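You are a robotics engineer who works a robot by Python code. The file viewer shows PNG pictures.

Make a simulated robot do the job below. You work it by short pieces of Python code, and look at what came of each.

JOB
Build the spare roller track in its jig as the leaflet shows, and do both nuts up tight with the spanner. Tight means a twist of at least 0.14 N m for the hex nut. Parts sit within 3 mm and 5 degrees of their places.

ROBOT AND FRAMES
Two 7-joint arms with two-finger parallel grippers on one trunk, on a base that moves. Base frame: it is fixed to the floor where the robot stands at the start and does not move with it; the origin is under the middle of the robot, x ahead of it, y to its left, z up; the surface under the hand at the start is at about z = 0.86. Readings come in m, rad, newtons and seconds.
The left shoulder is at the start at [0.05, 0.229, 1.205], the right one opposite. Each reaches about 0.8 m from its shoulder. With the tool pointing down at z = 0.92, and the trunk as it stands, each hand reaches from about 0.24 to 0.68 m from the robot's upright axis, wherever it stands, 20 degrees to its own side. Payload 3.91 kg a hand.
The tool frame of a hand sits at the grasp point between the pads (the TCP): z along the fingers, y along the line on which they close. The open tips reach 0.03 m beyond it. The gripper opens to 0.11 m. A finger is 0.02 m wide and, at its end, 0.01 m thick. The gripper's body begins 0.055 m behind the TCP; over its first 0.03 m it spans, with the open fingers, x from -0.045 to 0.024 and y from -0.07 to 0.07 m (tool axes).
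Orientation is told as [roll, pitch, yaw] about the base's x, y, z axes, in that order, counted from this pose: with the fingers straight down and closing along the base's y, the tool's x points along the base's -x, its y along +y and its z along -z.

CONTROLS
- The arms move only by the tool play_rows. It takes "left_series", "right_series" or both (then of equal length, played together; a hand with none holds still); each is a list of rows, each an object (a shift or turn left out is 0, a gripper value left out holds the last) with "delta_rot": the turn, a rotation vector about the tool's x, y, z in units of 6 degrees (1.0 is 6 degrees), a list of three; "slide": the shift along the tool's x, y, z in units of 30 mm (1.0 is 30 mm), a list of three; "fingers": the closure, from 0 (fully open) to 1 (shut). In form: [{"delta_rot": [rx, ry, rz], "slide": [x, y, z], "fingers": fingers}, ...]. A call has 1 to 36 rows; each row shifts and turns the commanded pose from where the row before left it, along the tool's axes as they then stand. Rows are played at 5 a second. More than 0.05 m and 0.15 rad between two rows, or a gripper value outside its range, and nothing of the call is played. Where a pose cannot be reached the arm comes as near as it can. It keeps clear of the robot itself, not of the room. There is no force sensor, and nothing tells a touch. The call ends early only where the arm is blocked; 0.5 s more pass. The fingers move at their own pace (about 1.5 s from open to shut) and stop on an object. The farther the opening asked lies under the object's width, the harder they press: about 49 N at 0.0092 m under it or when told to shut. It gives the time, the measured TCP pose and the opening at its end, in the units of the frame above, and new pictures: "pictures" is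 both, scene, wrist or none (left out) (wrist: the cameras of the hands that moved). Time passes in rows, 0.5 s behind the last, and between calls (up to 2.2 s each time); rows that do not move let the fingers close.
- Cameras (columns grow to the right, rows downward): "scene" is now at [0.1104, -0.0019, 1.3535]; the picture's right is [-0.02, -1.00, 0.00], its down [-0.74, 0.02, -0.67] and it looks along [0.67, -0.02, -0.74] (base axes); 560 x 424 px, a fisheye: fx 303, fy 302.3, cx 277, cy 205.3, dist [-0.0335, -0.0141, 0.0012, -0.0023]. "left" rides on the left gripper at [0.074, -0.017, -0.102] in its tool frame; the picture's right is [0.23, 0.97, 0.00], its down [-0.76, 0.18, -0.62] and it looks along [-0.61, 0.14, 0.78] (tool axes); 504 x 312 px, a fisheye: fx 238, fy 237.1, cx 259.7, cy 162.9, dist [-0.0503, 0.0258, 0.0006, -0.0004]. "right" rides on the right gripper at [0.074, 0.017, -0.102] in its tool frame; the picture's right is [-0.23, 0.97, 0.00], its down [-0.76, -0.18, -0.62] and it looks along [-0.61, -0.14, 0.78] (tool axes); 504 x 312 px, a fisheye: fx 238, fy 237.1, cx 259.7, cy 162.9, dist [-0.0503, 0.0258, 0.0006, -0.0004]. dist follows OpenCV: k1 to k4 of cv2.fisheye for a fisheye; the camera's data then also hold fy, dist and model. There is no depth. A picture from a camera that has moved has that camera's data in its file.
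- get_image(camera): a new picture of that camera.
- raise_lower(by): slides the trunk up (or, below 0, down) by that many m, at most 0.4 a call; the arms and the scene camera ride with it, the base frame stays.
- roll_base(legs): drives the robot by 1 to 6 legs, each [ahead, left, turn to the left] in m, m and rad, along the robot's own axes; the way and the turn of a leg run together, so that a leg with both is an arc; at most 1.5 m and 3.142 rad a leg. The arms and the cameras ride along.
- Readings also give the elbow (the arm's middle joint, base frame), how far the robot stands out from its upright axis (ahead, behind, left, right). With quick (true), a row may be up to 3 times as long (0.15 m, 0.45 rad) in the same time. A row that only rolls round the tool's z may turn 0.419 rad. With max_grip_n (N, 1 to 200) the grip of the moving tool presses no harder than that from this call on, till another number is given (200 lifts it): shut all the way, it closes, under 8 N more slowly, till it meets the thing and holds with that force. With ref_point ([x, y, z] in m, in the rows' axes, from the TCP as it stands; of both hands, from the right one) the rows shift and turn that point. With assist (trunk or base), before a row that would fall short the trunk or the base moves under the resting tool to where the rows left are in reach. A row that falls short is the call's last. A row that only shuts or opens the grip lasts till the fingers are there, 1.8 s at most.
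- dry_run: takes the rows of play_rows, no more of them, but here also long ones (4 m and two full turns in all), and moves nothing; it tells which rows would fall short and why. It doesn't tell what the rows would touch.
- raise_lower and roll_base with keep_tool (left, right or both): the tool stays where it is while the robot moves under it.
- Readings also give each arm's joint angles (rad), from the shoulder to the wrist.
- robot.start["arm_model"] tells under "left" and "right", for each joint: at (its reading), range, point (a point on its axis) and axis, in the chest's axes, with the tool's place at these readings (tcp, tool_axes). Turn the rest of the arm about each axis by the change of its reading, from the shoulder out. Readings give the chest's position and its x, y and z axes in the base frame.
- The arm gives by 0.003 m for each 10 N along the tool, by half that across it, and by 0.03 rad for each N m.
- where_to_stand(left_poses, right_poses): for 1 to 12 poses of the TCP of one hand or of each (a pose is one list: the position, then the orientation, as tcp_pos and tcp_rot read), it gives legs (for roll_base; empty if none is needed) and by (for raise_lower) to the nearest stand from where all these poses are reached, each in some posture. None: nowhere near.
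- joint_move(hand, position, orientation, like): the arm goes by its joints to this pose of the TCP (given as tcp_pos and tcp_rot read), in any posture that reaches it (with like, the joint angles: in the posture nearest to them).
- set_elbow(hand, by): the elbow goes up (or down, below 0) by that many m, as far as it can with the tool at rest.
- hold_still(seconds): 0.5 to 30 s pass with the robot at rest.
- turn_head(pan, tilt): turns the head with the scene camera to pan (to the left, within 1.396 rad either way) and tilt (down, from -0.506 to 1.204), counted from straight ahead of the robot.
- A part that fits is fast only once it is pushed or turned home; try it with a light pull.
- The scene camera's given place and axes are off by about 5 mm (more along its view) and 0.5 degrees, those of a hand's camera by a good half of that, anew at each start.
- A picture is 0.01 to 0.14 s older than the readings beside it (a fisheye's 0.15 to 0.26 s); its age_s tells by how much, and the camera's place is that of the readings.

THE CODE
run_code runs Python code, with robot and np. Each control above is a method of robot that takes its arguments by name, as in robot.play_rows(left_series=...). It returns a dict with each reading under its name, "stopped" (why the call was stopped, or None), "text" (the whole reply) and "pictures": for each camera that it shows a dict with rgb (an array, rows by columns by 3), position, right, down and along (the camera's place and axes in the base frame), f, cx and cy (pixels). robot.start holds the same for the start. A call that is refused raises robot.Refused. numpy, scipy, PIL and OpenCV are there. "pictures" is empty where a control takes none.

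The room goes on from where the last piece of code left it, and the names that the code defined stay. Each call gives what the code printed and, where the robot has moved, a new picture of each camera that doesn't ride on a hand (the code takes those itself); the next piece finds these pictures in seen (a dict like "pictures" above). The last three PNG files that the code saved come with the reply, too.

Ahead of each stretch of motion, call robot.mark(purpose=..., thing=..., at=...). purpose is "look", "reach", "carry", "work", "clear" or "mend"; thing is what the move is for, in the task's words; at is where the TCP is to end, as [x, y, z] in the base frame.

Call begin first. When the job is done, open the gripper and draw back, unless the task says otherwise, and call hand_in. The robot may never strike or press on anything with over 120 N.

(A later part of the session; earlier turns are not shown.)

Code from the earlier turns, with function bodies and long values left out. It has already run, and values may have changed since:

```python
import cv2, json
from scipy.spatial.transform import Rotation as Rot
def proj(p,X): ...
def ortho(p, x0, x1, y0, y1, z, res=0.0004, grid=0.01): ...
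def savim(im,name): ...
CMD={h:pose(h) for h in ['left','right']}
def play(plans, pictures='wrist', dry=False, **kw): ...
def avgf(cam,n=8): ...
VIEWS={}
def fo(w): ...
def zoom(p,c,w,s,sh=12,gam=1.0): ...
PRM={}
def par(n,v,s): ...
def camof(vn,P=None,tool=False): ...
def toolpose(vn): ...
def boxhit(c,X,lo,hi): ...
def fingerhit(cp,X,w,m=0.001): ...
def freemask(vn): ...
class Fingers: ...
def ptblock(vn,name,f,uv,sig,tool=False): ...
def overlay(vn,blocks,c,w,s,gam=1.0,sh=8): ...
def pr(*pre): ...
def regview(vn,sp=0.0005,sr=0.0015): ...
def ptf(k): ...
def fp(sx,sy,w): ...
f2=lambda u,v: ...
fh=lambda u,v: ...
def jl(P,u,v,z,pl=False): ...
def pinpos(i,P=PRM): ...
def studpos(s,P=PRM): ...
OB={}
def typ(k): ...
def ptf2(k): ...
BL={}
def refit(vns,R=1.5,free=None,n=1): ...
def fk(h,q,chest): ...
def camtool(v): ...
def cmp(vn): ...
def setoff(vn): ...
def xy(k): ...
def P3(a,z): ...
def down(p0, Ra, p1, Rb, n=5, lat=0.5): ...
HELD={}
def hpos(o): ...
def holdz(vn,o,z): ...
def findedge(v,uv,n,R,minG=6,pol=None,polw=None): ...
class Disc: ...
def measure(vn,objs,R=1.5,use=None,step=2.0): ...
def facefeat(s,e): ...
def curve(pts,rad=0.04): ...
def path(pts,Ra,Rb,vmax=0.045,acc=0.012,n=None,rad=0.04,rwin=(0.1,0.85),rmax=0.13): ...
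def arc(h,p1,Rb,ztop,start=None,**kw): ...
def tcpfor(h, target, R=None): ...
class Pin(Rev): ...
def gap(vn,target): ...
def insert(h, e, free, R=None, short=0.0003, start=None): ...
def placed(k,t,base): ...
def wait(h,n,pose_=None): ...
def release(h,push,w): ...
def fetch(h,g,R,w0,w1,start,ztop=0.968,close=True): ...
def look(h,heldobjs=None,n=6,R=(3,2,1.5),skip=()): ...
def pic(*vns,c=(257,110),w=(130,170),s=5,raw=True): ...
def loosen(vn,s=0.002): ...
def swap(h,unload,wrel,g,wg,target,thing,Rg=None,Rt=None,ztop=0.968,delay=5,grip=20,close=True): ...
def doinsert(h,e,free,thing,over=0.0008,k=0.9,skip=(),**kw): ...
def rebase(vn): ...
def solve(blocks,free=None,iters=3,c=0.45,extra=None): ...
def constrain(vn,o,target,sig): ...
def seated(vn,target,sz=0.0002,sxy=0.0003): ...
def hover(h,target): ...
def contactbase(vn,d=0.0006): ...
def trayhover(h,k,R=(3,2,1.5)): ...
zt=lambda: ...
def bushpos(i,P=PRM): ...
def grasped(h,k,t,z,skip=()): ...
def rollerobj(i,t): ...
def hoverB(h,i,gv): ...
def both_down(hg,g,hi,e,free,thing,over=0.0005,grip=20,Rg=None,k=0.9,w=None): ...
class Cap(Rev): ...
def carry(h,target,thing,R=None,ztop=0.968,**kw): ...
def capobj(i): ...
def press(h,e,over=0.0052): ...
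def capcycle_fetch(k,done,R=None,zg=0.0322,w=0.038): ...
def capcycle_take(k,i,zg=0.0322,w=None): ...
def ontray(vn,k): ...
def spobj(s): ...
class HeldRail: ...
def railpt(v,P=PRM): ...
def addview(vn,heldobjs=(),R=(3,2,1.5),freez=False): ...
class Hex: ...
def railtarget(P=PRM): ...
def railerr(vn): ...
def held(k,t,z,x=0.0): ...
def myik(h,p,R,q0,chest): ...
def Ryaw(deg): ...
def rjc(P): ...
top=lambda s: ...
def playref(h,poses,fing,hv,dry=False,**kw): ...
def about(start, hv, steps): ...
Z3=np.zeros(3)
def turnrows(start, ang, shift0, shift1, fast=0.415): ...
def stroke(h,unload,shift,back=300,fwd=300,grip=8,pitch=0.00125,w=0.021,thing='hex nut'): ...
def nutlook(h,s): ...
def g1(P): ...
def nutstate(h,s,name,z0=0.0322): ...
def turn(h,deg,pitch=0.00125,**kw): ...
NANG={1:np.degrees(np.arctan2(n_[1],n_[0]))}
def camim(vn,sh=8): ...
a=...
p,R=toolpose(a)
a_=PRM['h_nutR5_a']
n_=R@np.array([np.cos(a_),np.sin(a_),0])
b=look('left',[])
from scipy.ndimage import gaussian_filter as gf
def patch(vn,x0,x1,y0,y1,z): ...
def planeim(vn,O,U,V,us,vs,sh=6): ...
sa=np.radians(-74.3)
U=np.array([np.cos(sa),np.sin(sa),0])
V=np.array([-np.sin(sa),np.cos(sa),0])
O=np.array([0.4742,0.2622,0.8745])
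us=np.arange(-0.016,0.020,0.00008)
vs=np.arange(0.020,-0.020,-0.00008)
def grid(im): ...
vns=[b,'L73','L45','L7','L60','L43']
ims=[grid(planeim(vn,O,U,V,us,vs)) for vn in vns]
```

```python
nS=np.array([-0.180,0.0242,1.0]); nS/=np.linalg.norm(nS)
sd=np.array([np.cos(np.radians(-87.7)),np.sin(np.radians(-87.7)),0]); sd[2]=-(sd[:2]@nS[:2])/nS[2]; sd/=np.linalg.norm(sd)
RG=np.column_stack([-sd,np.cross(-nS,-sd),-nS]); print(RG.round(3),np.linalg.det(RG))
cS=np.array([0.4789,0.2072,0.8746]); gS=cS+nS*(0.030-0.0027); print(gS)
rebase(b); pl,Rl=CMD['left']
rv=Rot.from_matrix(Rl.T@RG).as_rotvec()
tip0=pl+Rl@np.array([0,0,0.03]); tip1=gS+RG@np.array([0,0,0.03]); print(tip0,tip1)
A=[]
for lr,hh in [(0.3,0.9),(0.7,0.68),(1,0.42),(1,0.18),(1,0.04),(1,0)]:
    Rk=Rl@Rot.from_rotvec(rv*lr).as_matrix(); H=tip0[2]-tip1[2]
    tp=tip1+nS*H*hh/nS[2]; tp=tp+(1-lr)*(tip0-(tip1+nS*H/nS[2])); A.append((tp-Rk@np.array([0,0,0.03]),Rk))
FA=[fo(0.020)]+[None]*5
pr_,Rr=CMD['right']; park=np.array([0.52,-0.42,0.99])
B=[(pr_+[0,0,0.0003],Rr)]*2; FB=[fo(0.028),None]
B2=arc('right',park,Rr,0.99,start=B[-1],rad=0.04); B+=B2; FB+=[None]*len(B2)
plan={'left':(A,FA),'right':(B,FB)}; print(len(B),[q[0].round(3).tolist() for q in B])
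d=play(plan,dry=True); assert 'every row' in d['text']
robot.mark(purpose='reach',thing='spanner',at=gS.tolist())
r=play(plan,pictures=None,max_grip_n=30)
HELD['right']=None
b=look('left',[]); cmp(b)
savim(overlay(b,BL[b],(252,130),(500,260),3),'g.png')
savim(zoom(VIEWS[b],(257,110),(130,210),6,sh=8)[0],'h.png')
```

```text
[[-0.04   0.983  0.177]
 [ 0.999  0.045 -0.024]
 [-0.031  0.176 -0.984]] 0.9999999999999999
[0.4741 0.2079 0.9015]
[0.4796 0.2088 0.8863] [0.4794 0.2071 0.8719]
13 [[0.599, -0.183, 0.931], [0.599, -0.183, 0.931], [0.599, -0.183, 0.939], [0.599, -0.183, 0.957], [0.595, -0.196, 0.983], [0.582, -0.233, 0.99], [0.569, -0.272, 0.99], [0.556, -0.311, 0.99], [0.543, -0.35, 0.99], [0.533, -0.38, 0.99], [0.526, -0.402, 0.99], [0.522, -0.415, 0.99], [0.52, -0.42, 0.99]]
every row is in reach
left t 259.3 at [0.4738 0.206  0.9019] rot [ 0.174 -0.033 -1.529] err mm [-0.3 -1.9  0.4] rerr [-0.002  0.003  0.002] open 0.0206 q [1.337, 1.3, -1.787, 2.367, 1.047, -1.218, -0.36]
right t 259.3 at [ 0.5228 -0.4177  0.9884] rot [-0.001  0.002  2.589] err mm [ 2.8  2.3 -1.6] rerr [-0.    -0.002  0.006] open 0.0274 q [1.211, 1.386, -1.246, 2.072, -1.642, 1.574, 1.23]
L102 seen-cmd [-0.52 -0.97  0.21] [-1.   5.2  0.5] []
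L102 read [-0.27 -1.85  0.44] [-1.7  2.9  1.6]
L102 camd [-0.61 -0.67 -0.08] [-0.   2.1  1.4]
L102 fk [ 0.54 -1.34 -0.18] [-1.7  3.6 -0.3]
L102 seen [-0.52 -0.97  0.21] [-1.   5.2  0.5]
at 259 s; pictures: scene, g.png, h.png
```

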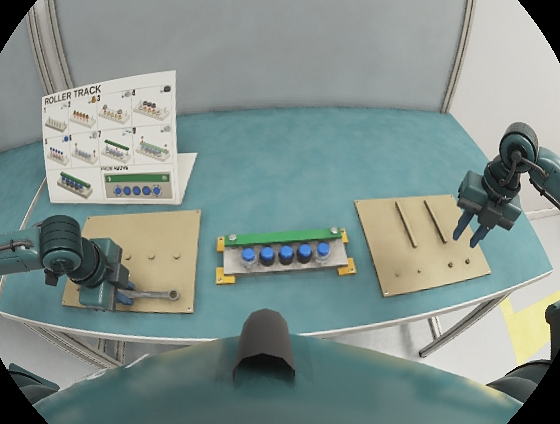

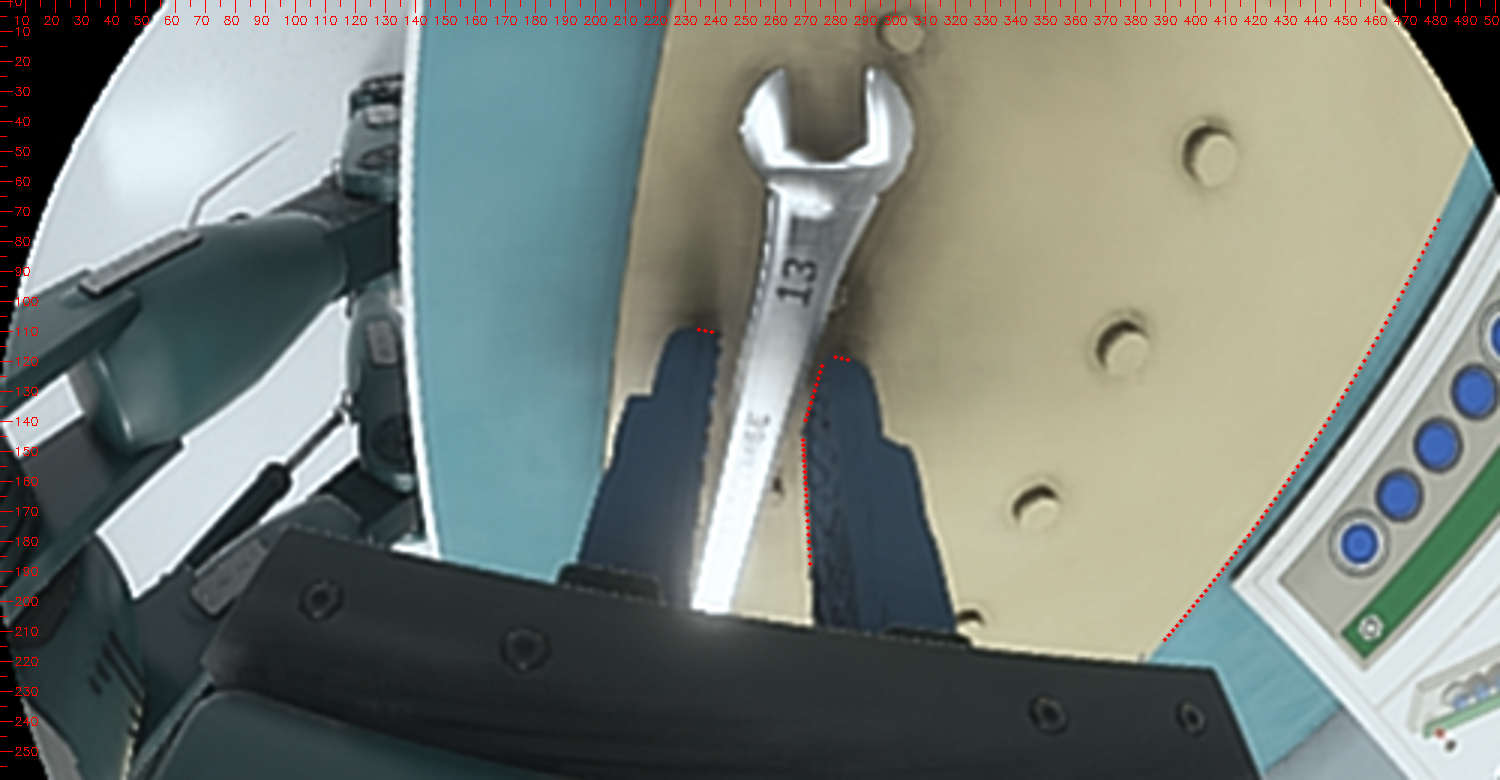

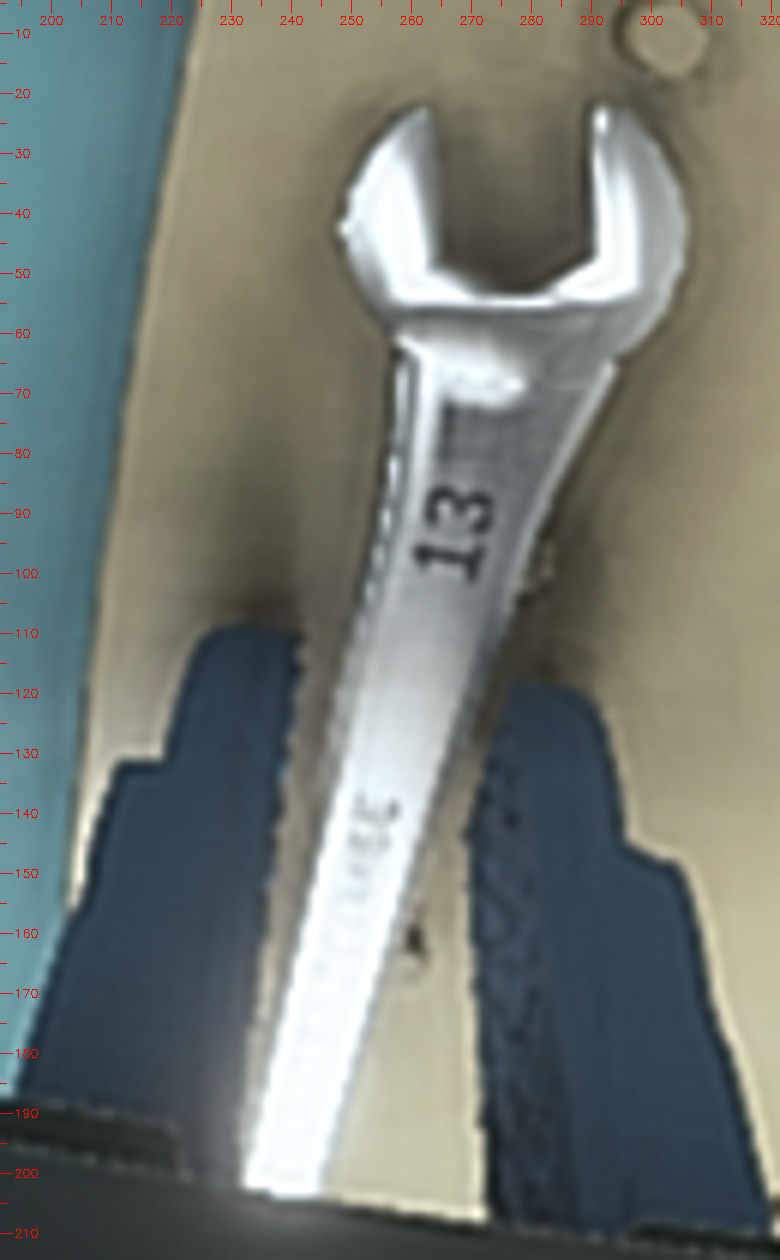

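```python
pl,Rl=CMD['left']; q=(pl+Rl@np.array([0,0.0006,0.0003]),Rl)
robot.mark(purpose='reach',thing='spanner',at=q[0].tolist())
r=play({'left':([q,q,q],[None,1.0,None])},pictures=None,max_grip_n=30)
b0=b; b=look('left',[]); cmp(b); GRASP=toolpose(b); GCMD=CMD['left']
def toolim(vn,z,xr=(0.078,-0.03),yr=(-0.025,0.025),res=0.0001,sh=6):
    # the plane at depth z of the tool; up = tool +x, right = tool +y
    p,R=toolpose(vn); xs=np.arange(xr[0],xr[1],-res); ys=np.arange(yr[0],yr[1],res)
    im=planeim(vn,p+R[:,2]*z,R[:,1],R[:,0],ys,xs,sh).copy()
    for x in np.arange(np.ceil(xr[1]/0.005)*0.005,xr[0],0.005):
        i=int(round((xr[0]-x)/res)); 
        if i>=im.shape[0]: continue
        cv2.line(im,(0,i),(10,i),(255,0,0),1); cv2.putText(im,'%d'%round(x*1e3),(12,i+4),0,0.4,(255,0,0),1)
        for y in np.arange(np.ceil(yr[0]/0.005)*0.005,yr[1]-1e-6,0.005): cv2.circle(im,(int(round((y-yr[0])/res)),i),1,(255,0,0),-1)
    for y in np.arange(np.ceil(yr[0]/0.005)*0.005,yr[1],0.005):
        j=int(round((y-yr[0])/res)); cv2.line(im,(j,0),(j,8),(255,0,0),1); cv2.putText(im,'%d'%round(y*1e3),(j-8,20),0,0.4,(255,0,0),1)
    return im
savim(np.hstack([toolim(b0,0.0248),toolim(b,0.0248)]),'g.png')
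```

```text
left t 260.3 at [0.4751 0.2064 0.9007] rot [ 0.183 -0.033 -1.531] err mm [ 0.4 -1.5 -0.6] rerr [-0.001 -0.006 -0.   ] open 0.0135 q [1.333, 1.3, -1.789, 2.368, 1.033, -1.216, -0.354]
L103 seen-cmd [-0.59 -1.28 -0.  ] [ 1.9 -3.2 -0.9] []
L103 read [ 0.39 -1.47 -0.57] [-1.4 -6.1 -0.2]
L103 camd [-0.4  -0.94  0.12] [ 3.1 -7.  -0.1]
L103 fk [ 0.3  -0.98 -1.07] [ 1.3 -3.2  0.7]
L103 seen [-0.59 -1.28 -0.  ] [ 1.9 -3.2 -0.9]
at 260 s; pictures: scene, g.png
```

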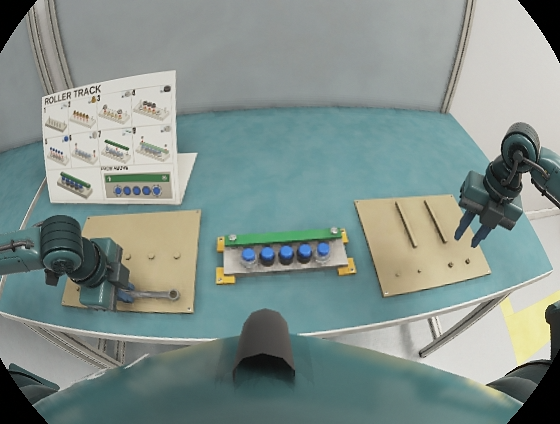

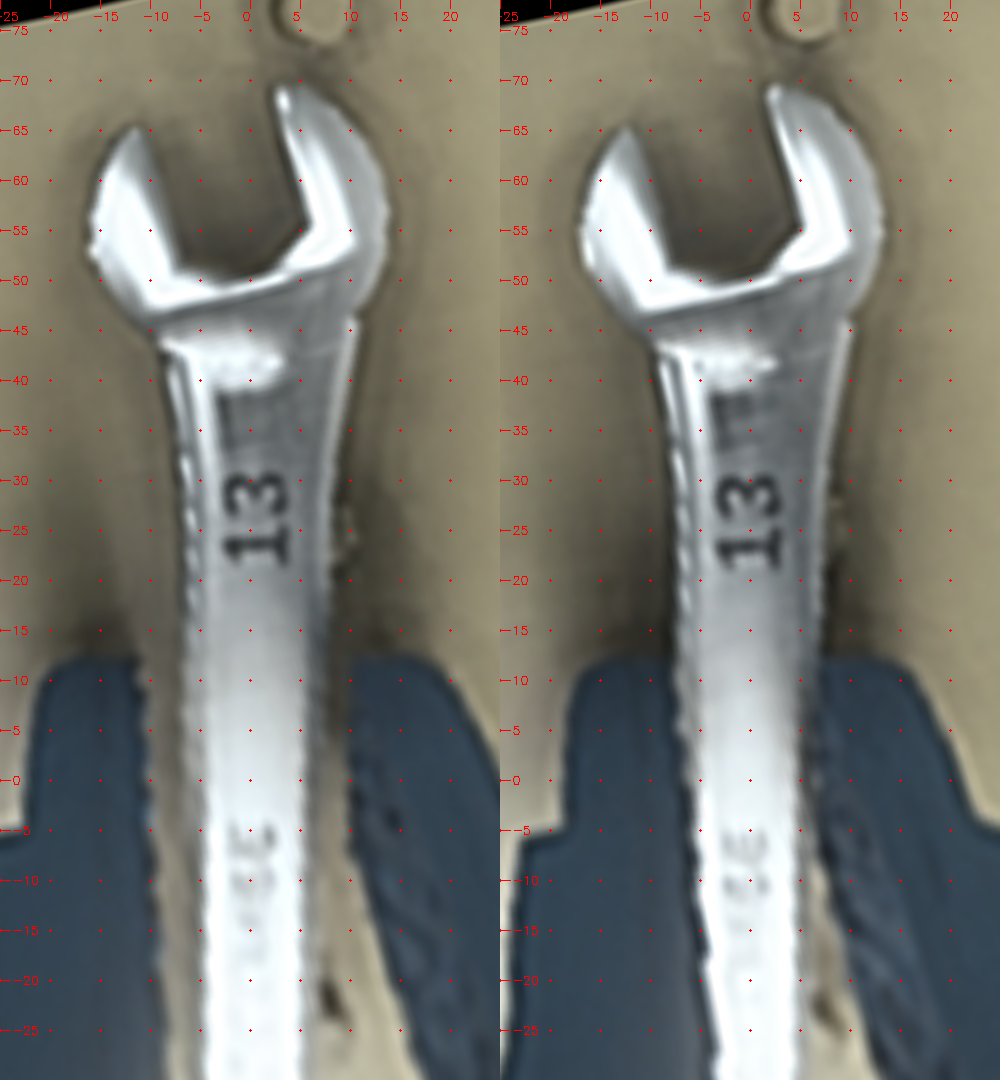

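```python
JAW=np.array([0.0571,-0.00255,0.030]); JA=15.4
def jawpose(s,sig,back,zb):
    # jaw centre 'back' m short of the stud along the slot, jaw's underside zb above the rail
    R=Ryaw(sig-JA); d=np.array([np.cos(np.radians(sig)),np.sin(np.radians(sig)),0])
    c=P3(studpos(s)[:2],0.8998+zb)+d*back; return c-R@JAW,R
rebase(b)
sigL=(NANG[1]+90+30)%60-30; print(sigL)
t,Rt=jawpose(1,sigL,0.018,0.003); print(t)
c=arc('left',t,Rt,0.968,rad=0.03,rwin=(0.14,0.85),rmax=0.12); c+=[c[-1]]*2
for q in c: print(q[0].round(3),'ring',(q[0]+q[1]@[-0.094,0,0.032]).round(3),'jaw',(q[0]+q[1]@JAW).round(3))
d=play({'left':(c,None)},dry=True)
```

```text
1.4363046718913637
[ 0.6639 -0.0026  0.9328]
[0.474 0.207 0.906] ring [0.484 0.112 0.877] jaw [0.475 0.263 0.874]
[0.474 0.207 0.917] ring [0.484 0.112 0.888] jaw [0.475 0.263 0.885]
[0.474 0.207 0.934] ring [0.485 0.112 0.905] jaw [0.474 0.263 0.902]
[0.477 0.203 0.957] ring [0.494 0.109 0.929] jaw [0.473 0.259 0.925]
[0.491 0.188 0.968] ring [0.515 0.096 0.94 ] jaw [0.482 0.243 0.935]
[0.507 0.17  0.968] ring [0.539 0.081 0.941] jaw [0.492 0.224 0.935]
[0.523 0.153 0.968] ring [0.564 0.067 0.941] jaw [0.502 0.204 0.935]
[0.539 0.135 0.968] ring [0.589 0.054 0.941] jaw [0.512 0.184 0.935]
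[0.555 0.117 0.968] ring [0.614 0.042 0.941] jaw [0.522 0.162 0.935]
[0.571 0.099 0.968] ring [0.638 0.032 0.94 ] jaw [0.533 0.14  0.935]
[0.587 0.082 0.968] ring [0.661 0.022 0.94 ] jaw [0.544 0.117 0.936]
[0.604 0.064 0.968] ring [0.683 0.012 0.939] jaw [0.556 0.094 0.936]
[0.62  0.046 0.968] ring [0.704 0.003 0.938] jaw [0.569 0.071 0.937]
[0.636 0.028 0.968] ring [ 0.723 -0.007  0.937] jaw [0.583 0.048 0.937]
[0.652 0.011 0.967] ring [ 0.741 -0.018  0.935] jaw [0.597 0.026 0.936]
[0.662 0.    0.957] ring [ 0.753 -0.023  0.925] jaw [0.606 0.012 0.927]
[ 0.664 -0.003  0.944] ring [ 0.755 -0.025  0.912] jaw [0.608 0.009 0.914]
[ 0.664 -0.003  0.936] ring [ 0.755 -0.025  0.904] jaw [0.608 0.009 0.906]
[ 0.664 -0.003  0.933] ring [ 0.755 -0.025  0.901] jaw [0.608 0.009 0.903]
[ 0.664 -0.003  0.933] ring [ 0.755 -0.025  0.901] jaw [0.608 0.009 0.903]
[ 0.664 -0.003  0.933] ring [ 0.755 -0.025  0.901] jaw [0.608 0.009 0.903]
every row is in reach
at 260 s; pictures: scene
```

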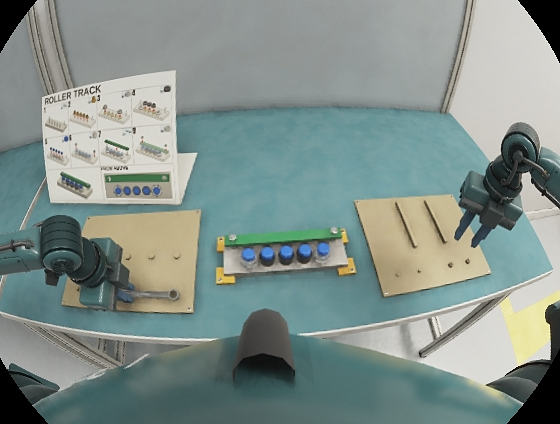

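```python
t,Rt=jawpose(1,sigL,0.018,0.004)
c=arc('left',t,Rt,0.968,rad=0.03,rwin=(0.14,0.85),rmax=0.12); c+=[c[-1]]*2
robot.mark(purpose='carry',thing='spanner to the left nut',at=t.tolist())
r=play({'left':(c,None)},pictures=None)
b=look('left',[]); cmp(b)
savim(overlay(b,BL[b],(252,130),(500,260),3),'g.png')
savim(np.hstack([toolim('L103',0.0248,xr=(0.085,0.0)),toolim(b,0.0248,xr=(0.085,0.0))]),'h.png')
```

```text
left t 264.6 at [ 0.6633 -0.0017  0.9334] rot [-0.002 -0.002 -0.246] err mm [-0.6  0.9 -0.4] rerr [-0.002 -0.001 -0.002] open 0.0135 q [1.405, 0.319, -1.571, 1.365, 1.428, -1.485, 0.805]
L104 seen-cmd [-0.94  0.27  0.74] [-5.5  0.4 -5.8] []
L104 read [-0.65  0.94 -0.4 ] [-2.4 -1.5 -2.3]
L104 camd [-1.77  0.25 -0.52] [-2.1  0.3 -2.9]
L104 fk [-0.05  1.22 -0.1 ] [-2.8 -0.4 -2.3]
L104 seen [-0.94  0.27  0.74] [-5.5  0.4 -5.8]
at 265 s; pictures: scene, g.png, h.png
```

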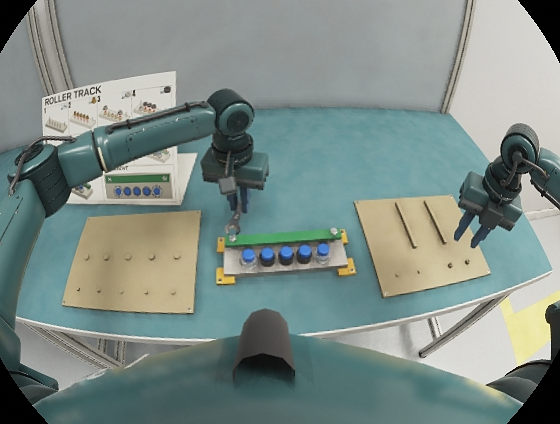

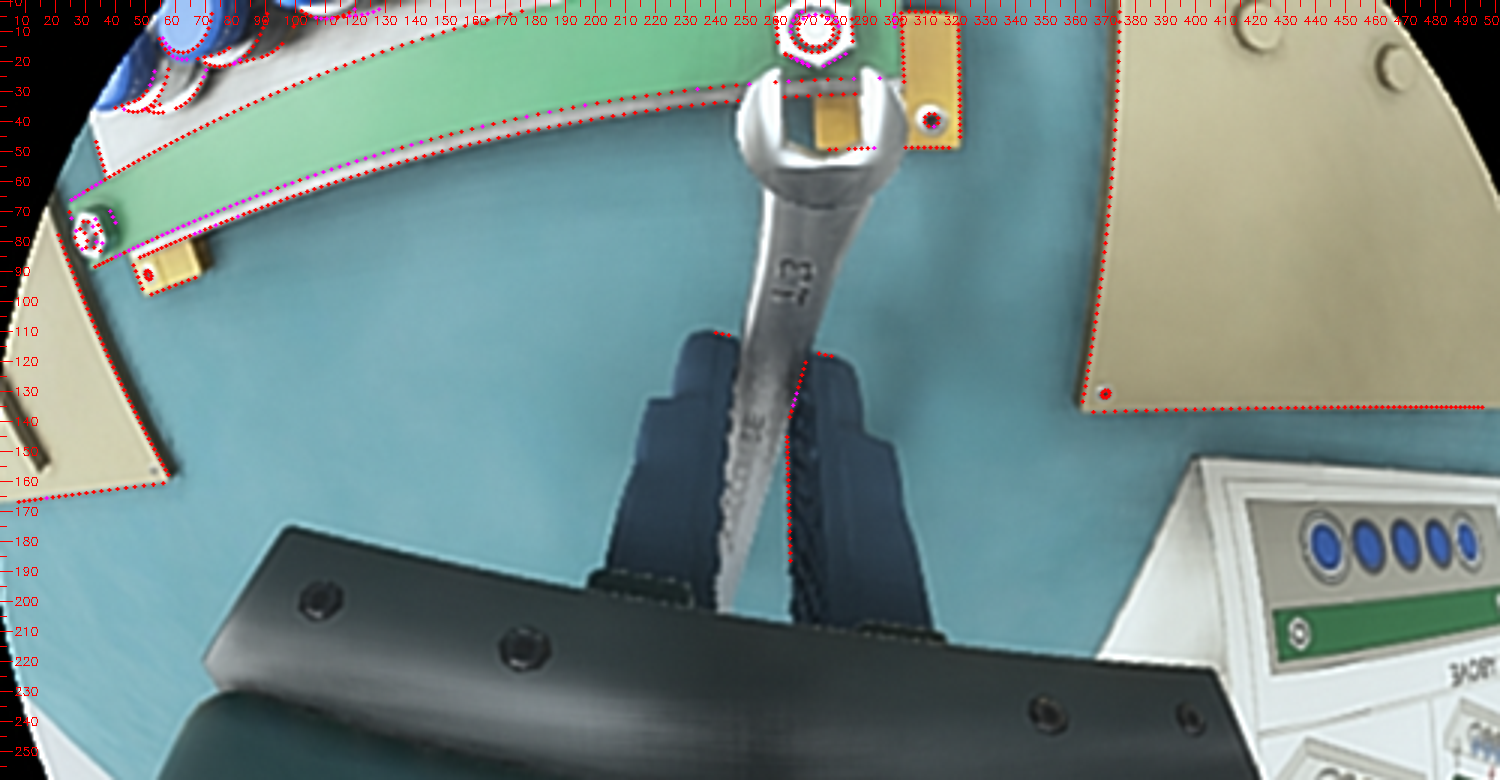

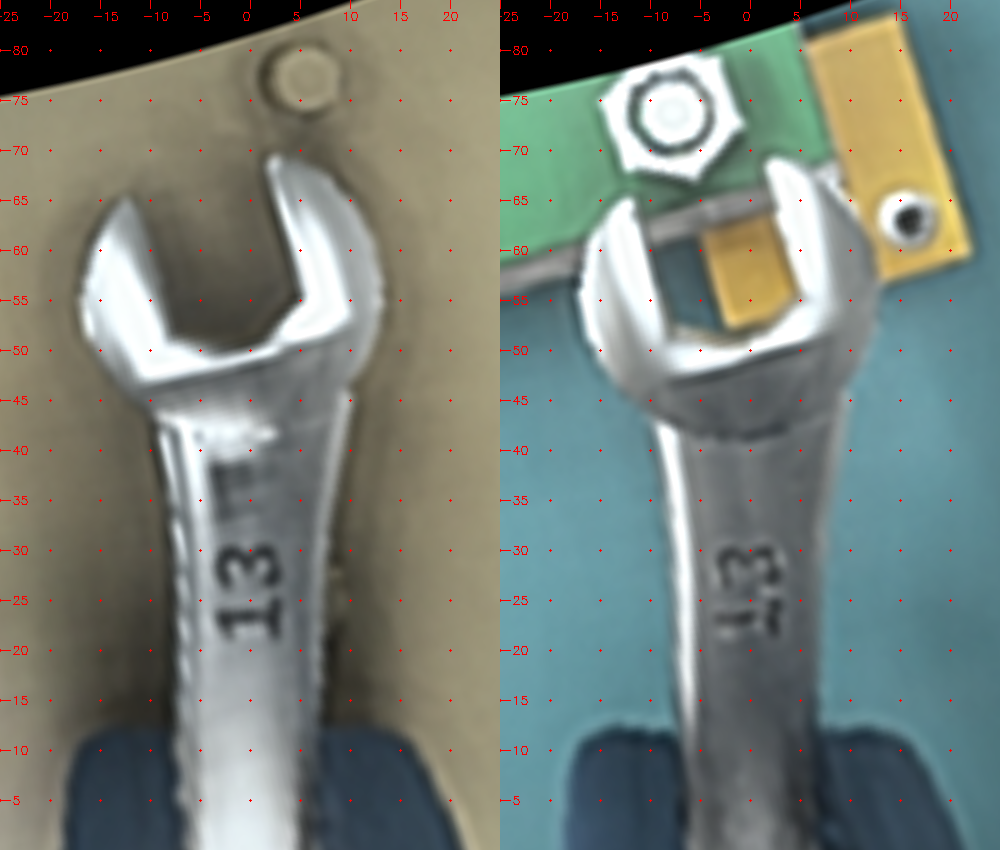

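```python
from scipy.optimize import least_squares
from scipy.ndimage import map_coordinates
def sample(vn,X):
    c=camof(vn); uv=proj(c,X.reshape(-1,3)); f=VIEWS[vn]['flt']
    return np.stack([map_coordinates(f[...,k],[uv[:,1],uv[:,0]],order=3,mode='nearest') for k in range(3)],1).reshape(X.shape[:-1]+(3,)),uv.reshape(X.shape[:-1]+(2,))
def edgepts(vn,z,pts,nrm,rng=0.0012):
    # strongest colour step along nrm (tool plane at depth z)
    p,R=toolpose(vn); ts=np.linspace(-rng,rng,49); out=[]
    for q,n in zip(pts,nrm):
        L=np.array([[q[0]+t*n[0],q[1]+t*n[1],z] for t in ts]); v,uv=sample(vn,p+L@R.T)
        if uv[:,1].min()<1: continue
        g=np.linalg.norm(np.gradient(v,axis=0),axis=1); i=np.argmax(g)
        if 1<i<47: w=np.maximum(g-0.6*g[i],0)*(abs(np.arange(49)-i)<10); t=(w@ts)/w.sum(); out.append([q[0]+t*n[0],q[1]+t*n[1],n[0],n[1],g[i]])
    return np.array(out)
def fitslot(vn,c=JAW[:2],ang=JA,z=0.0248,us=np.arange(-0.003,0.0085,0.0005)):
    for it in range(2):
        d=np.array([np.cos(np.radians(ang)),-np.sin(np.radians(ang))]); n=np.array([-d[1],d[0]]); res=[]
        for sg in (-1,1):
            E=edgepts(vn,z,[c+u*d+sg*0.0066*n for u in us],[sg*n]*len(us),0.001); uu=(E[:,:2]-c)@d; vv=(E[:,:2]-c)@n
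            f=least_squares(lambda x:x[0]+x[1]*uu-vv,[sg*0.0066,0],loss='soft_l1',f_scale=0.0001).x; res.append(f)
        res=np.array(res); c=c+n*res[:,0].mean(); ang=ang-np.degrees(res[:,1].mean())
    print('slot centre',(c*1e3).round(2),'angle %.1f'%ang,'width %.2f'%((res[1,0]-res[0,0])*1e3),'sides',np.degrees(res[:,1]).round(1)); return c,ang
def fitnut(vn,c,ang,sides=range(6)):
    p,R=toolpose(vn); z=(p[2]+(R@np.array([*c,0]))[2]-0.9060); c=np.array(c); af=0.0065
    for it in range(3):
        E=[];K=[]
        for k in sides:
            a_=np.radians(-ang+30+60*k); n=np.array([np.cos(a_),np.sin(a_)]); t=np.array([-n[1],n[0]]); ss=np.arange(-0.0028,0.0029,0.0004)
            e_=edgepts(vn,z,[c+n*af+t*s_ for s_ in ss],[n]*len(ss),0.001)
            if len(e_): E.append(e_); K+=[k]*len(e_)
        E=np.vstack(E); K=np.array(K)
        def f(x):
            a_=np.radians(-x[2]+30+60*K); return (E[:,0]-x[0])*np.cos(a_)+(E[:,1]-x[1])*np.sin(a_)-x[3]
        x=least_squares(f,[*c,ang,af],loss='soft_l1',f_scale=0.0001,x_scale=[1e-3,1e-3,5,1e-3]).x; c=x[:2]; ang=x[2]; af=x[3]
    d=R@np.array([-np.cos(np.radians(ang)),np.sin(np.radians(ang)),0]); sg=np.degrees(np.arctan2(d[1],d[0]))
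    print('nut in tool',(c*1e3).round(2),'angle %.1f'%ang,'AF %.2f'%(2e3*af),'rms %.2f'%(np.std(f(x))*1e3),'n',len(E),'world',(p+R@np.array([*c,z])).round(4),'flats run %.1f'%sg); return c,ang,sg
fitslot('L103'); jc,ja=fitslot(b); nc,na,ns=fitnut(b,(0.0737,-0.0075),18.0); print(studpos(1))
d=np.array([np.cos(np.radians(ja)),-np.sin(np.radians(ja))]); n=np.array([-d[1],d[0]]); print('ahead',(nc-jc)@d,'lateral',(nc-jc)@n)
savim(toolim(b,0.0265,xr=(0.082,0.045),yr=(-0.022,0.016),res=0.00004),'h.png')
```

```text
slot centre [57.13 -2.42] angle 14.4 width 14.24 sides [ 2.7 -2.7]
slot centre [57.07 -2.66] angle 14.5 width 13.93 sides [ 0.2 -0.2]
nut in tool [73.94 -7.78] angle 20.2 AF 12.81 rms 0.07 n 61 world [0.5894 0.0082 0.906 ] flats run 5.9
[0.5899 0.0082 0.878 ]
ahead 0.017614078544260923 lateral -0.0007399821646607011
at 265 s; pictures: h.png
```

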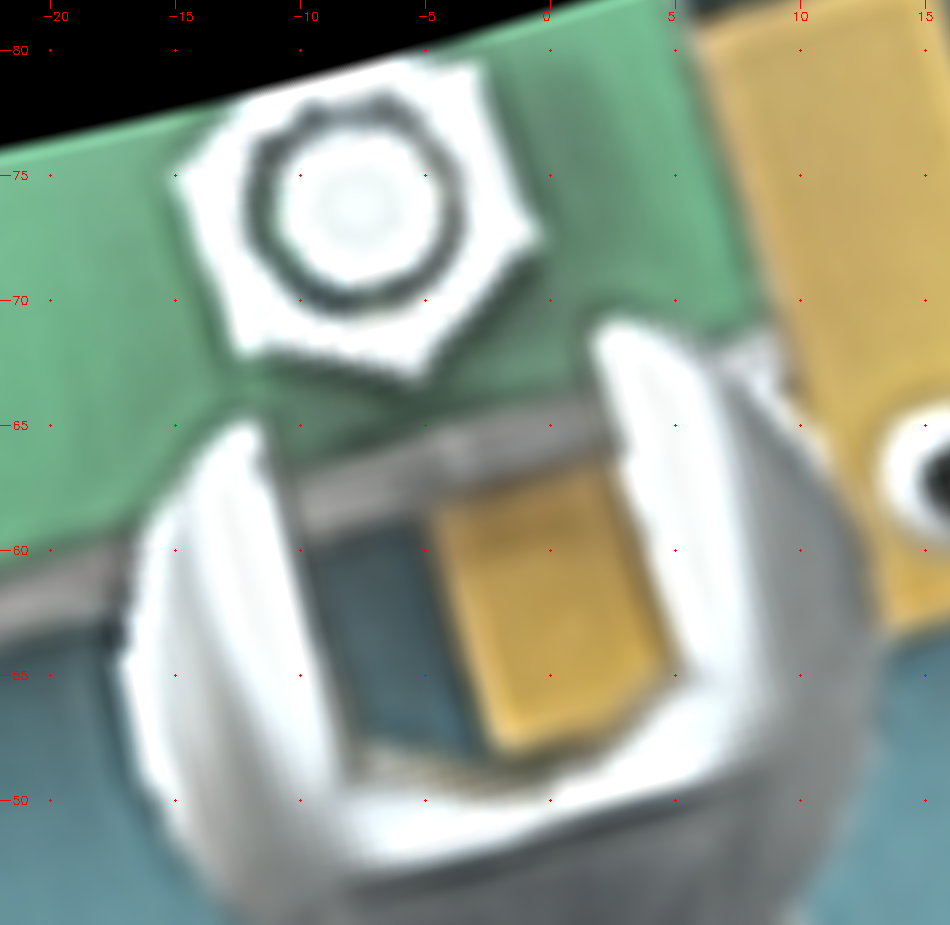

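```python
JAW=np.array([0.0571,-0.00262,0.030]); JA=14.7
def aimjaw(vn,nc,ns,back,zb,k=1.0):
    # commanded pose that puts the jaw 'back' short of the nut as seen in view vn
    p,R=toolpose(vn); pc,Rc=VIEWS[vn]['cmd']; N=p+R@np.array([*nc,0.028])
    d0=R@np.array([-np.cos(np.radians(JA)),np.sin(np.radians(JA)),0]); s0=np.degrees(np.arctan2(d0[1],d0[0]))
    Q=Rot.from_rotvec([0,0,np.radians(ns-s0)]).as_matrix(); d=np.array([np.cos(np.radians(ns)),np.sin(np.radians(ns)),0])
    J=P3(N[:2],0.8998+zb)+d*back; J0=p+R@JAW; Jc=pc+Rc@JAW+k*(J-J0)
    print('jaw shift',((J-J0)*1e3).round(2),'turn %.1f'%(ns-s0)); return Jc-Q@Rc@JAW,Q@Rc
def blend(q0,q1,ss,hv):
    rv=Rot.from_matrix(q0[1].T@q1[1]).as_rotvec(); c0=q0[0]+q0[1]@hv; c1=q1[0]+q1[1]@hv; out=[]
    for s_ in ss:
        R=q0[1]@Rot.from_rotvec(rv*s_).as_matrix(); out.append((c0+(c1-c0)*s_-R@hv,R))
    return out
q1=aimjaw(b,nc,ns,0.0158,0.0015)
ps=blend(CMD['left'],q1,[0.35,0.8,1,1,1],JAW)
robot.mark(purpose='carry',thing='spanner onto the left nut',at=q1[0].tolist())
r=play({'left':(ps,None)},pictures=None)
def jawlook(nc0,na0=JA,sides=range(6)):
    vn=look('left',[]); cmp(vn); p,R=toolpose(vn)
    jc,ja=fitslot(vn); nc,na,ns=fitnut(vn,nc0,na0,sides)
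    d=np.array([np.cos(np.radians(JA)),-np.sin(np.radians(JA))]); n=np.array([-d[1],d[0]]); print('ahead %.2f lateral %.2f'%((nc-JAW[:2])@d*1e3,(nc-JAW[:2])@n*1e3),'jaw underside z %.4f'%(p+R@JAW)[2])
    savim(toolim(vn,0.0255,xr=(0.082,0.040),yr=(-0.022,0.018),res=0.00005),'h.png')
    return vn,nc,na,ns
dj=np.array([np.cos(np.radians(JA)),-np.sin(np.radians(JA))])
b,nc,na,ns=jawlook(JAW[:2]+0.0158*dj)
```

```text
jaw shift [-1.87  0.78 -3.2 ] turn 5.5
left t 265.7 at [0.6627 0.0049 0.9297] rot [-0.002 -0.003 -0.149] err mm [-0.2  1.3 -0.9] rerr [-0.002 -0.003 -0.001] open 0.0135 q [1.395, 0.339, -1.567, 1.377, 1.417, -1.482, 0.895]
L105 seen-cmd [-0.38  0.64  0.4 ] [-3.1  2.4 -4.5] []
L105 read [-0.19  1.35 -0.9 ] [-2.4 -2.7 -1. ]
L105 camd [0.55 0.33 0.36] [ 1.5  0.6 -0.9]
L105 fk [ 1.22  2.48 -0.36] [-2.3 -2.7 -0.4]
L105 seen [-0.38  0.64  0.4 ] [-3.1  2.4 -4.5]
slot centre [57.08 -2.63] angle 14.6 width 13.83 sides [-0.  0.]
nut in tool [72.61 -7.15] angle 14.9 AF 12.78 rms 0.07 n 70 world [0.5896 0.0081 0.906 ] flats run 6.2
ahead 16.15 lateral -0.44 jaw underside z 0.9011
at 266 s; pictures: scene, h.png
```

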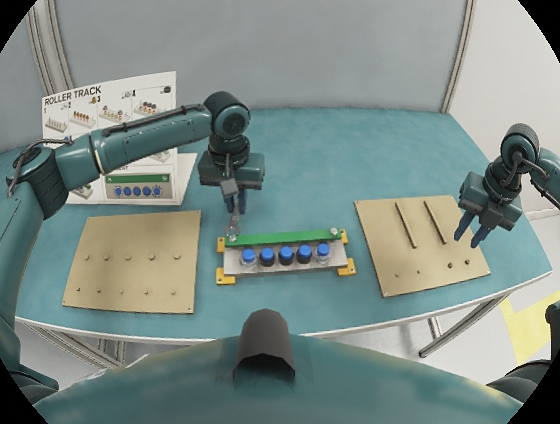

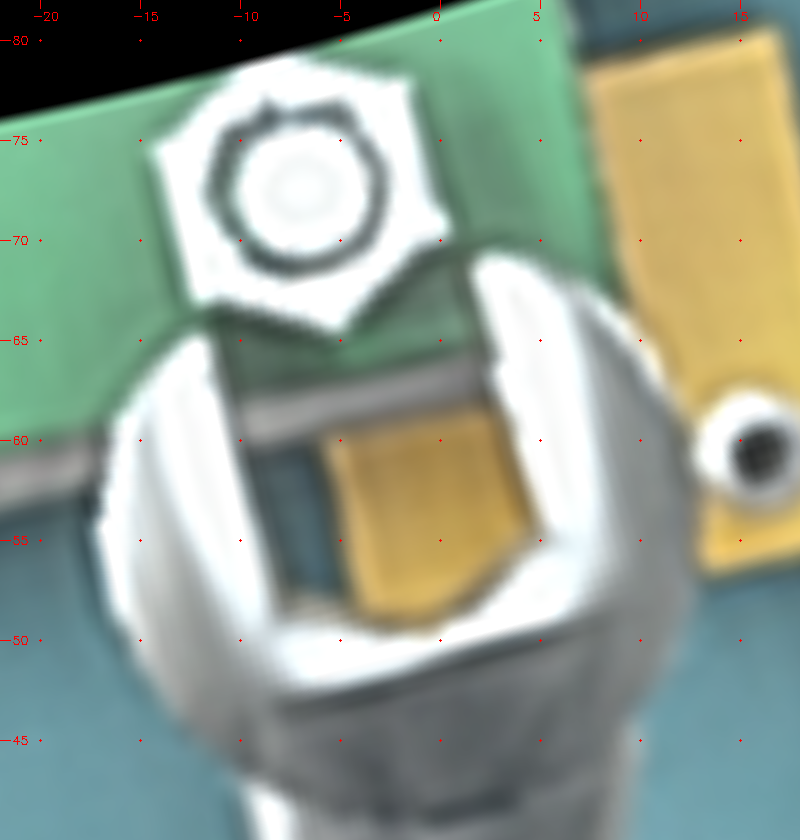

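```python
def slidein(vn,nc,ns,zb=0.0013,end=0.0007):
    q1=aimjaw(vn,nc,ns,end,zb); d=np.array([np.cos(np.radians(ns)),np.sin(np.radians(ns)),0])
    D=(nc-JAW[:2])@dj-end
    ps=[(q1[0]+d*x,q1[1]) for x in [D-0.0005,D-0.0018,D-0.0045,0.55*(D-0.0045),0.15*(D-0.0045),0,0,0]]
    return ps
ps=slidein(b,nc,ns)
robot.mark(purpose='carry',thing='spanner onto the left nut',at=ps[-1][0].tolist())
r=play({'left':(ps,None)},pictures=None)
b=look('left',[]); cmp(b); print(toolpose(b)[0]+toolpose(b)[1]@JAW)
savim(toolim(b,0.0255,xr=(0.082,0.040),yr=(-0.022,0.018),res=0.00005),'h.png')
savim(overlay(b,BL[b],(252,130),(500,260),3),'g.png')
```

```text
jaw shift [-15.32  -2.03  -0.02] turn 0.2
left t 267.4 at [0.6488 0.004  0.9282] rot [-0.002 -0.004 -0.14 ] err mm [ 1.2  2.2 -2.4] rerr [-0.003 -0.004  0.004] open 0.0135 q [1.4, 0.361, -1.59, 1.45, 1.419, -1.47, 0.958]
L106 seen-cmd [ 0.13  1.04 -0.33] [-5.2 -2.   1. ] []
L106 read [ 1.21  2.25 -2.38] [-2.5 -3.7  3.9]
L106 camd [ 0.45  1.04 -1.44] [-1.3 -1.9  4.2]
L106 fk [ 0.14  1.99 -1.49] [-1.6 -3.1  4.7]
L106 seen [ 0.13  1.04 -0.33] [-5.2 -2.   1. ]
[0.5909 0.0082 0.9001]
at 267 s; pictures: scene, h.png, g.png
```

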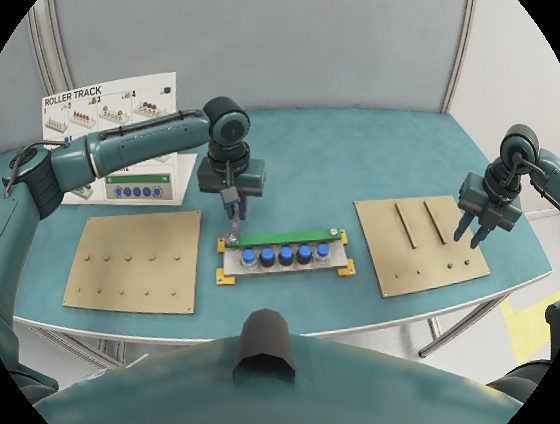

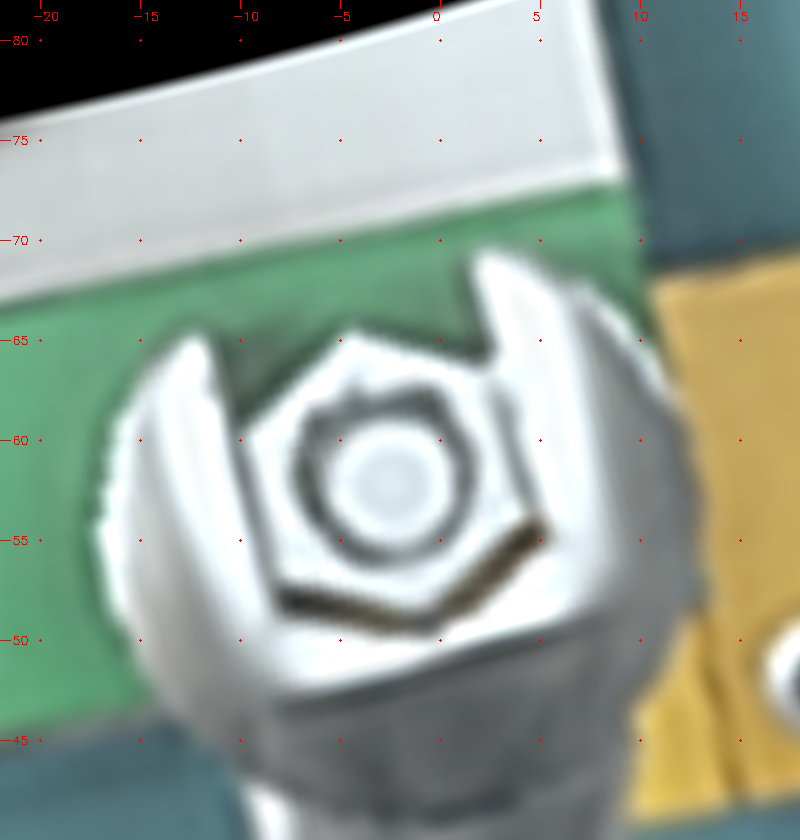

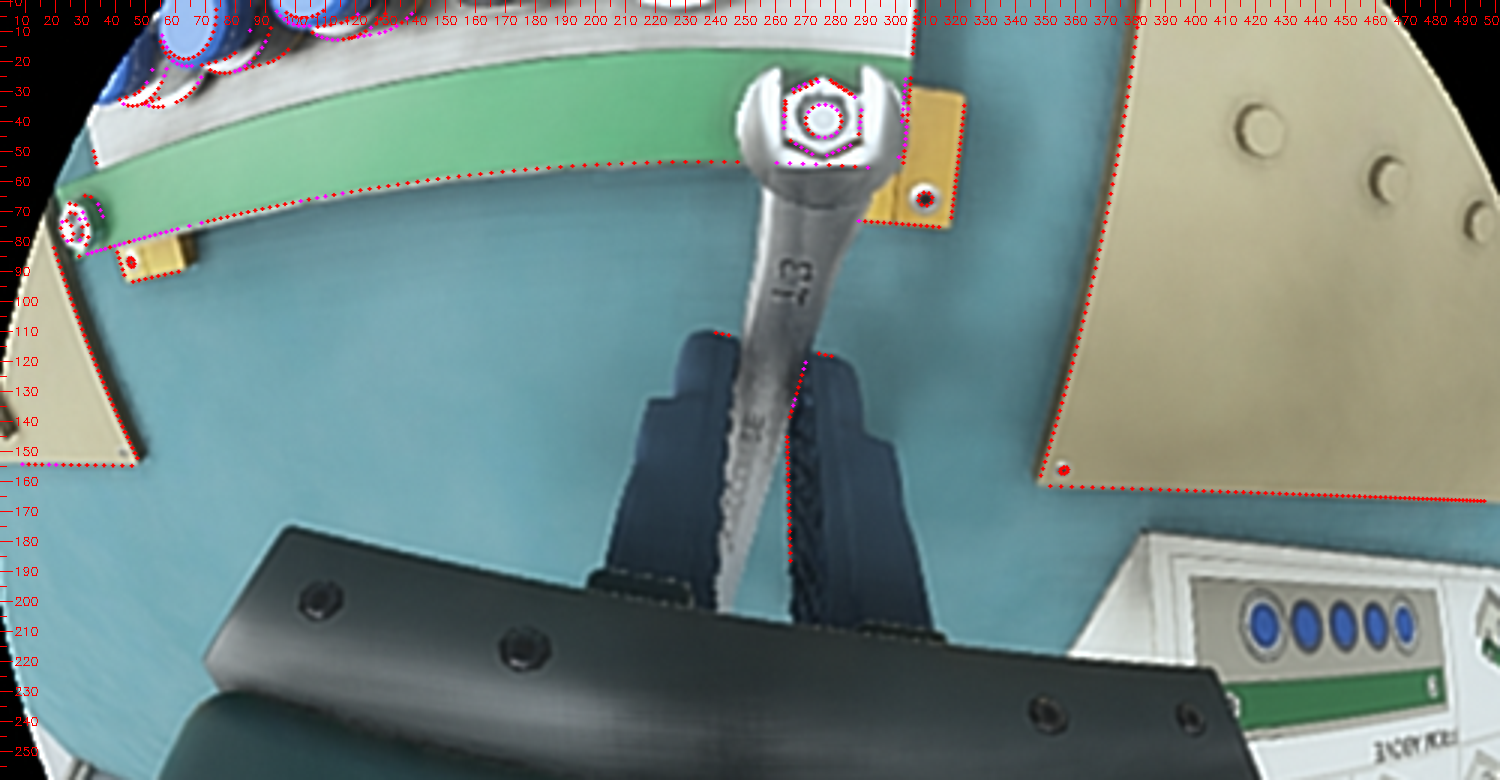

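```python
PIV=np.array([0.0579,-0.0027,0])
def swing(degs,dz=0.0,hold=1,**kw):
    ps=about(CMD['left'],PIV,[(np.radians(x),dz/len(degs)) for x in degs]+[(0,0)]*hold)
    return playref('left',ps,None,Z3,**kw)
def wrenchlook(na0=None):
    vn=look('left',[]); p,R=toolpose(vn); pc,Rc=VIEWS[vn]['cmd']
    lag=(Rc.T@(p-pc))*1e3; yl=np.degrees(Rot.from_matrix(R@Rc.T).as_rotvec()[2])
    print('seen-cmd in tool',lag.round(2),'yaw lag %.2f'%yl,'yaw %.1f'%np.degrees(np.arctan2(-R[1,0],-R[0,0])),'open',VIEWS[vn]['open'],'jaw z %.4f'%(p+R@JAW)[2])
    try: out=fitnut(vn,PIV[:2],21 if na0 is None else na0,sides=(0,5,2,3))
    except Exception as ex: print(ex); out=None
    savim(toolim(vn,0.0255,xr=(0.078,-0.012),yr=(-0.022,0.018),res=0.00008),'h.png')
    return vn,out
wrenchlook(15)
q=about(CMD['left'],PIV,[(np.radians(11),0)])[0]
robot.mark(purpose='work',thing='left nut, with the spanner',at=q[0].tolist())
r=swing([3,4,2.5,1.5],dz=0.0007,hold=2,max_grip_n=5)
b,o_=wrenchlook()
```

```text
L107 seen-cmd [ 0.15  1.06 -0.34] [-5.4 -1.9  0.9] []
seen-cmd in tool [0.01 1.07 0.34] yaw lag 0.05 yaw -8.2 open 0.0135 jaw z 0.9001
nut in tool [57.6  -2.64] angle 15.0 AF 14.21 rms 0.11 n 59 world [0.5904 0.0083 0.906 ] flats run 6.8
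left t 268.7 at [ 0.6462 -0.0073  0.9309] err mm [ 0.7  1.9 -0.4] rerr [ 0.007 -0.005  0.001] open 0.0139 q [1.405, 0.328, -1.593, 1.438, 1.419, -1.478, 0.784] chest [0.1511, -0.0596, 1.2024]
L108 seen-cmd [0.17 1.01 0.46] [ 3.2 -4.2 -4.4] []
seen-cmd in tool [ 0.17  1.01 -0.46] yaw lag -0.25 yaw -19.5 open 0.0139 jaw z 0.9016
nut in tool [58.46 -3.41] angle 19.3 AF 12.62 rms 0.05 n 60 world [0.5895 0.0082 0.906 ] flats run -0.2
at 269 s; pictures: scene, h.png
```

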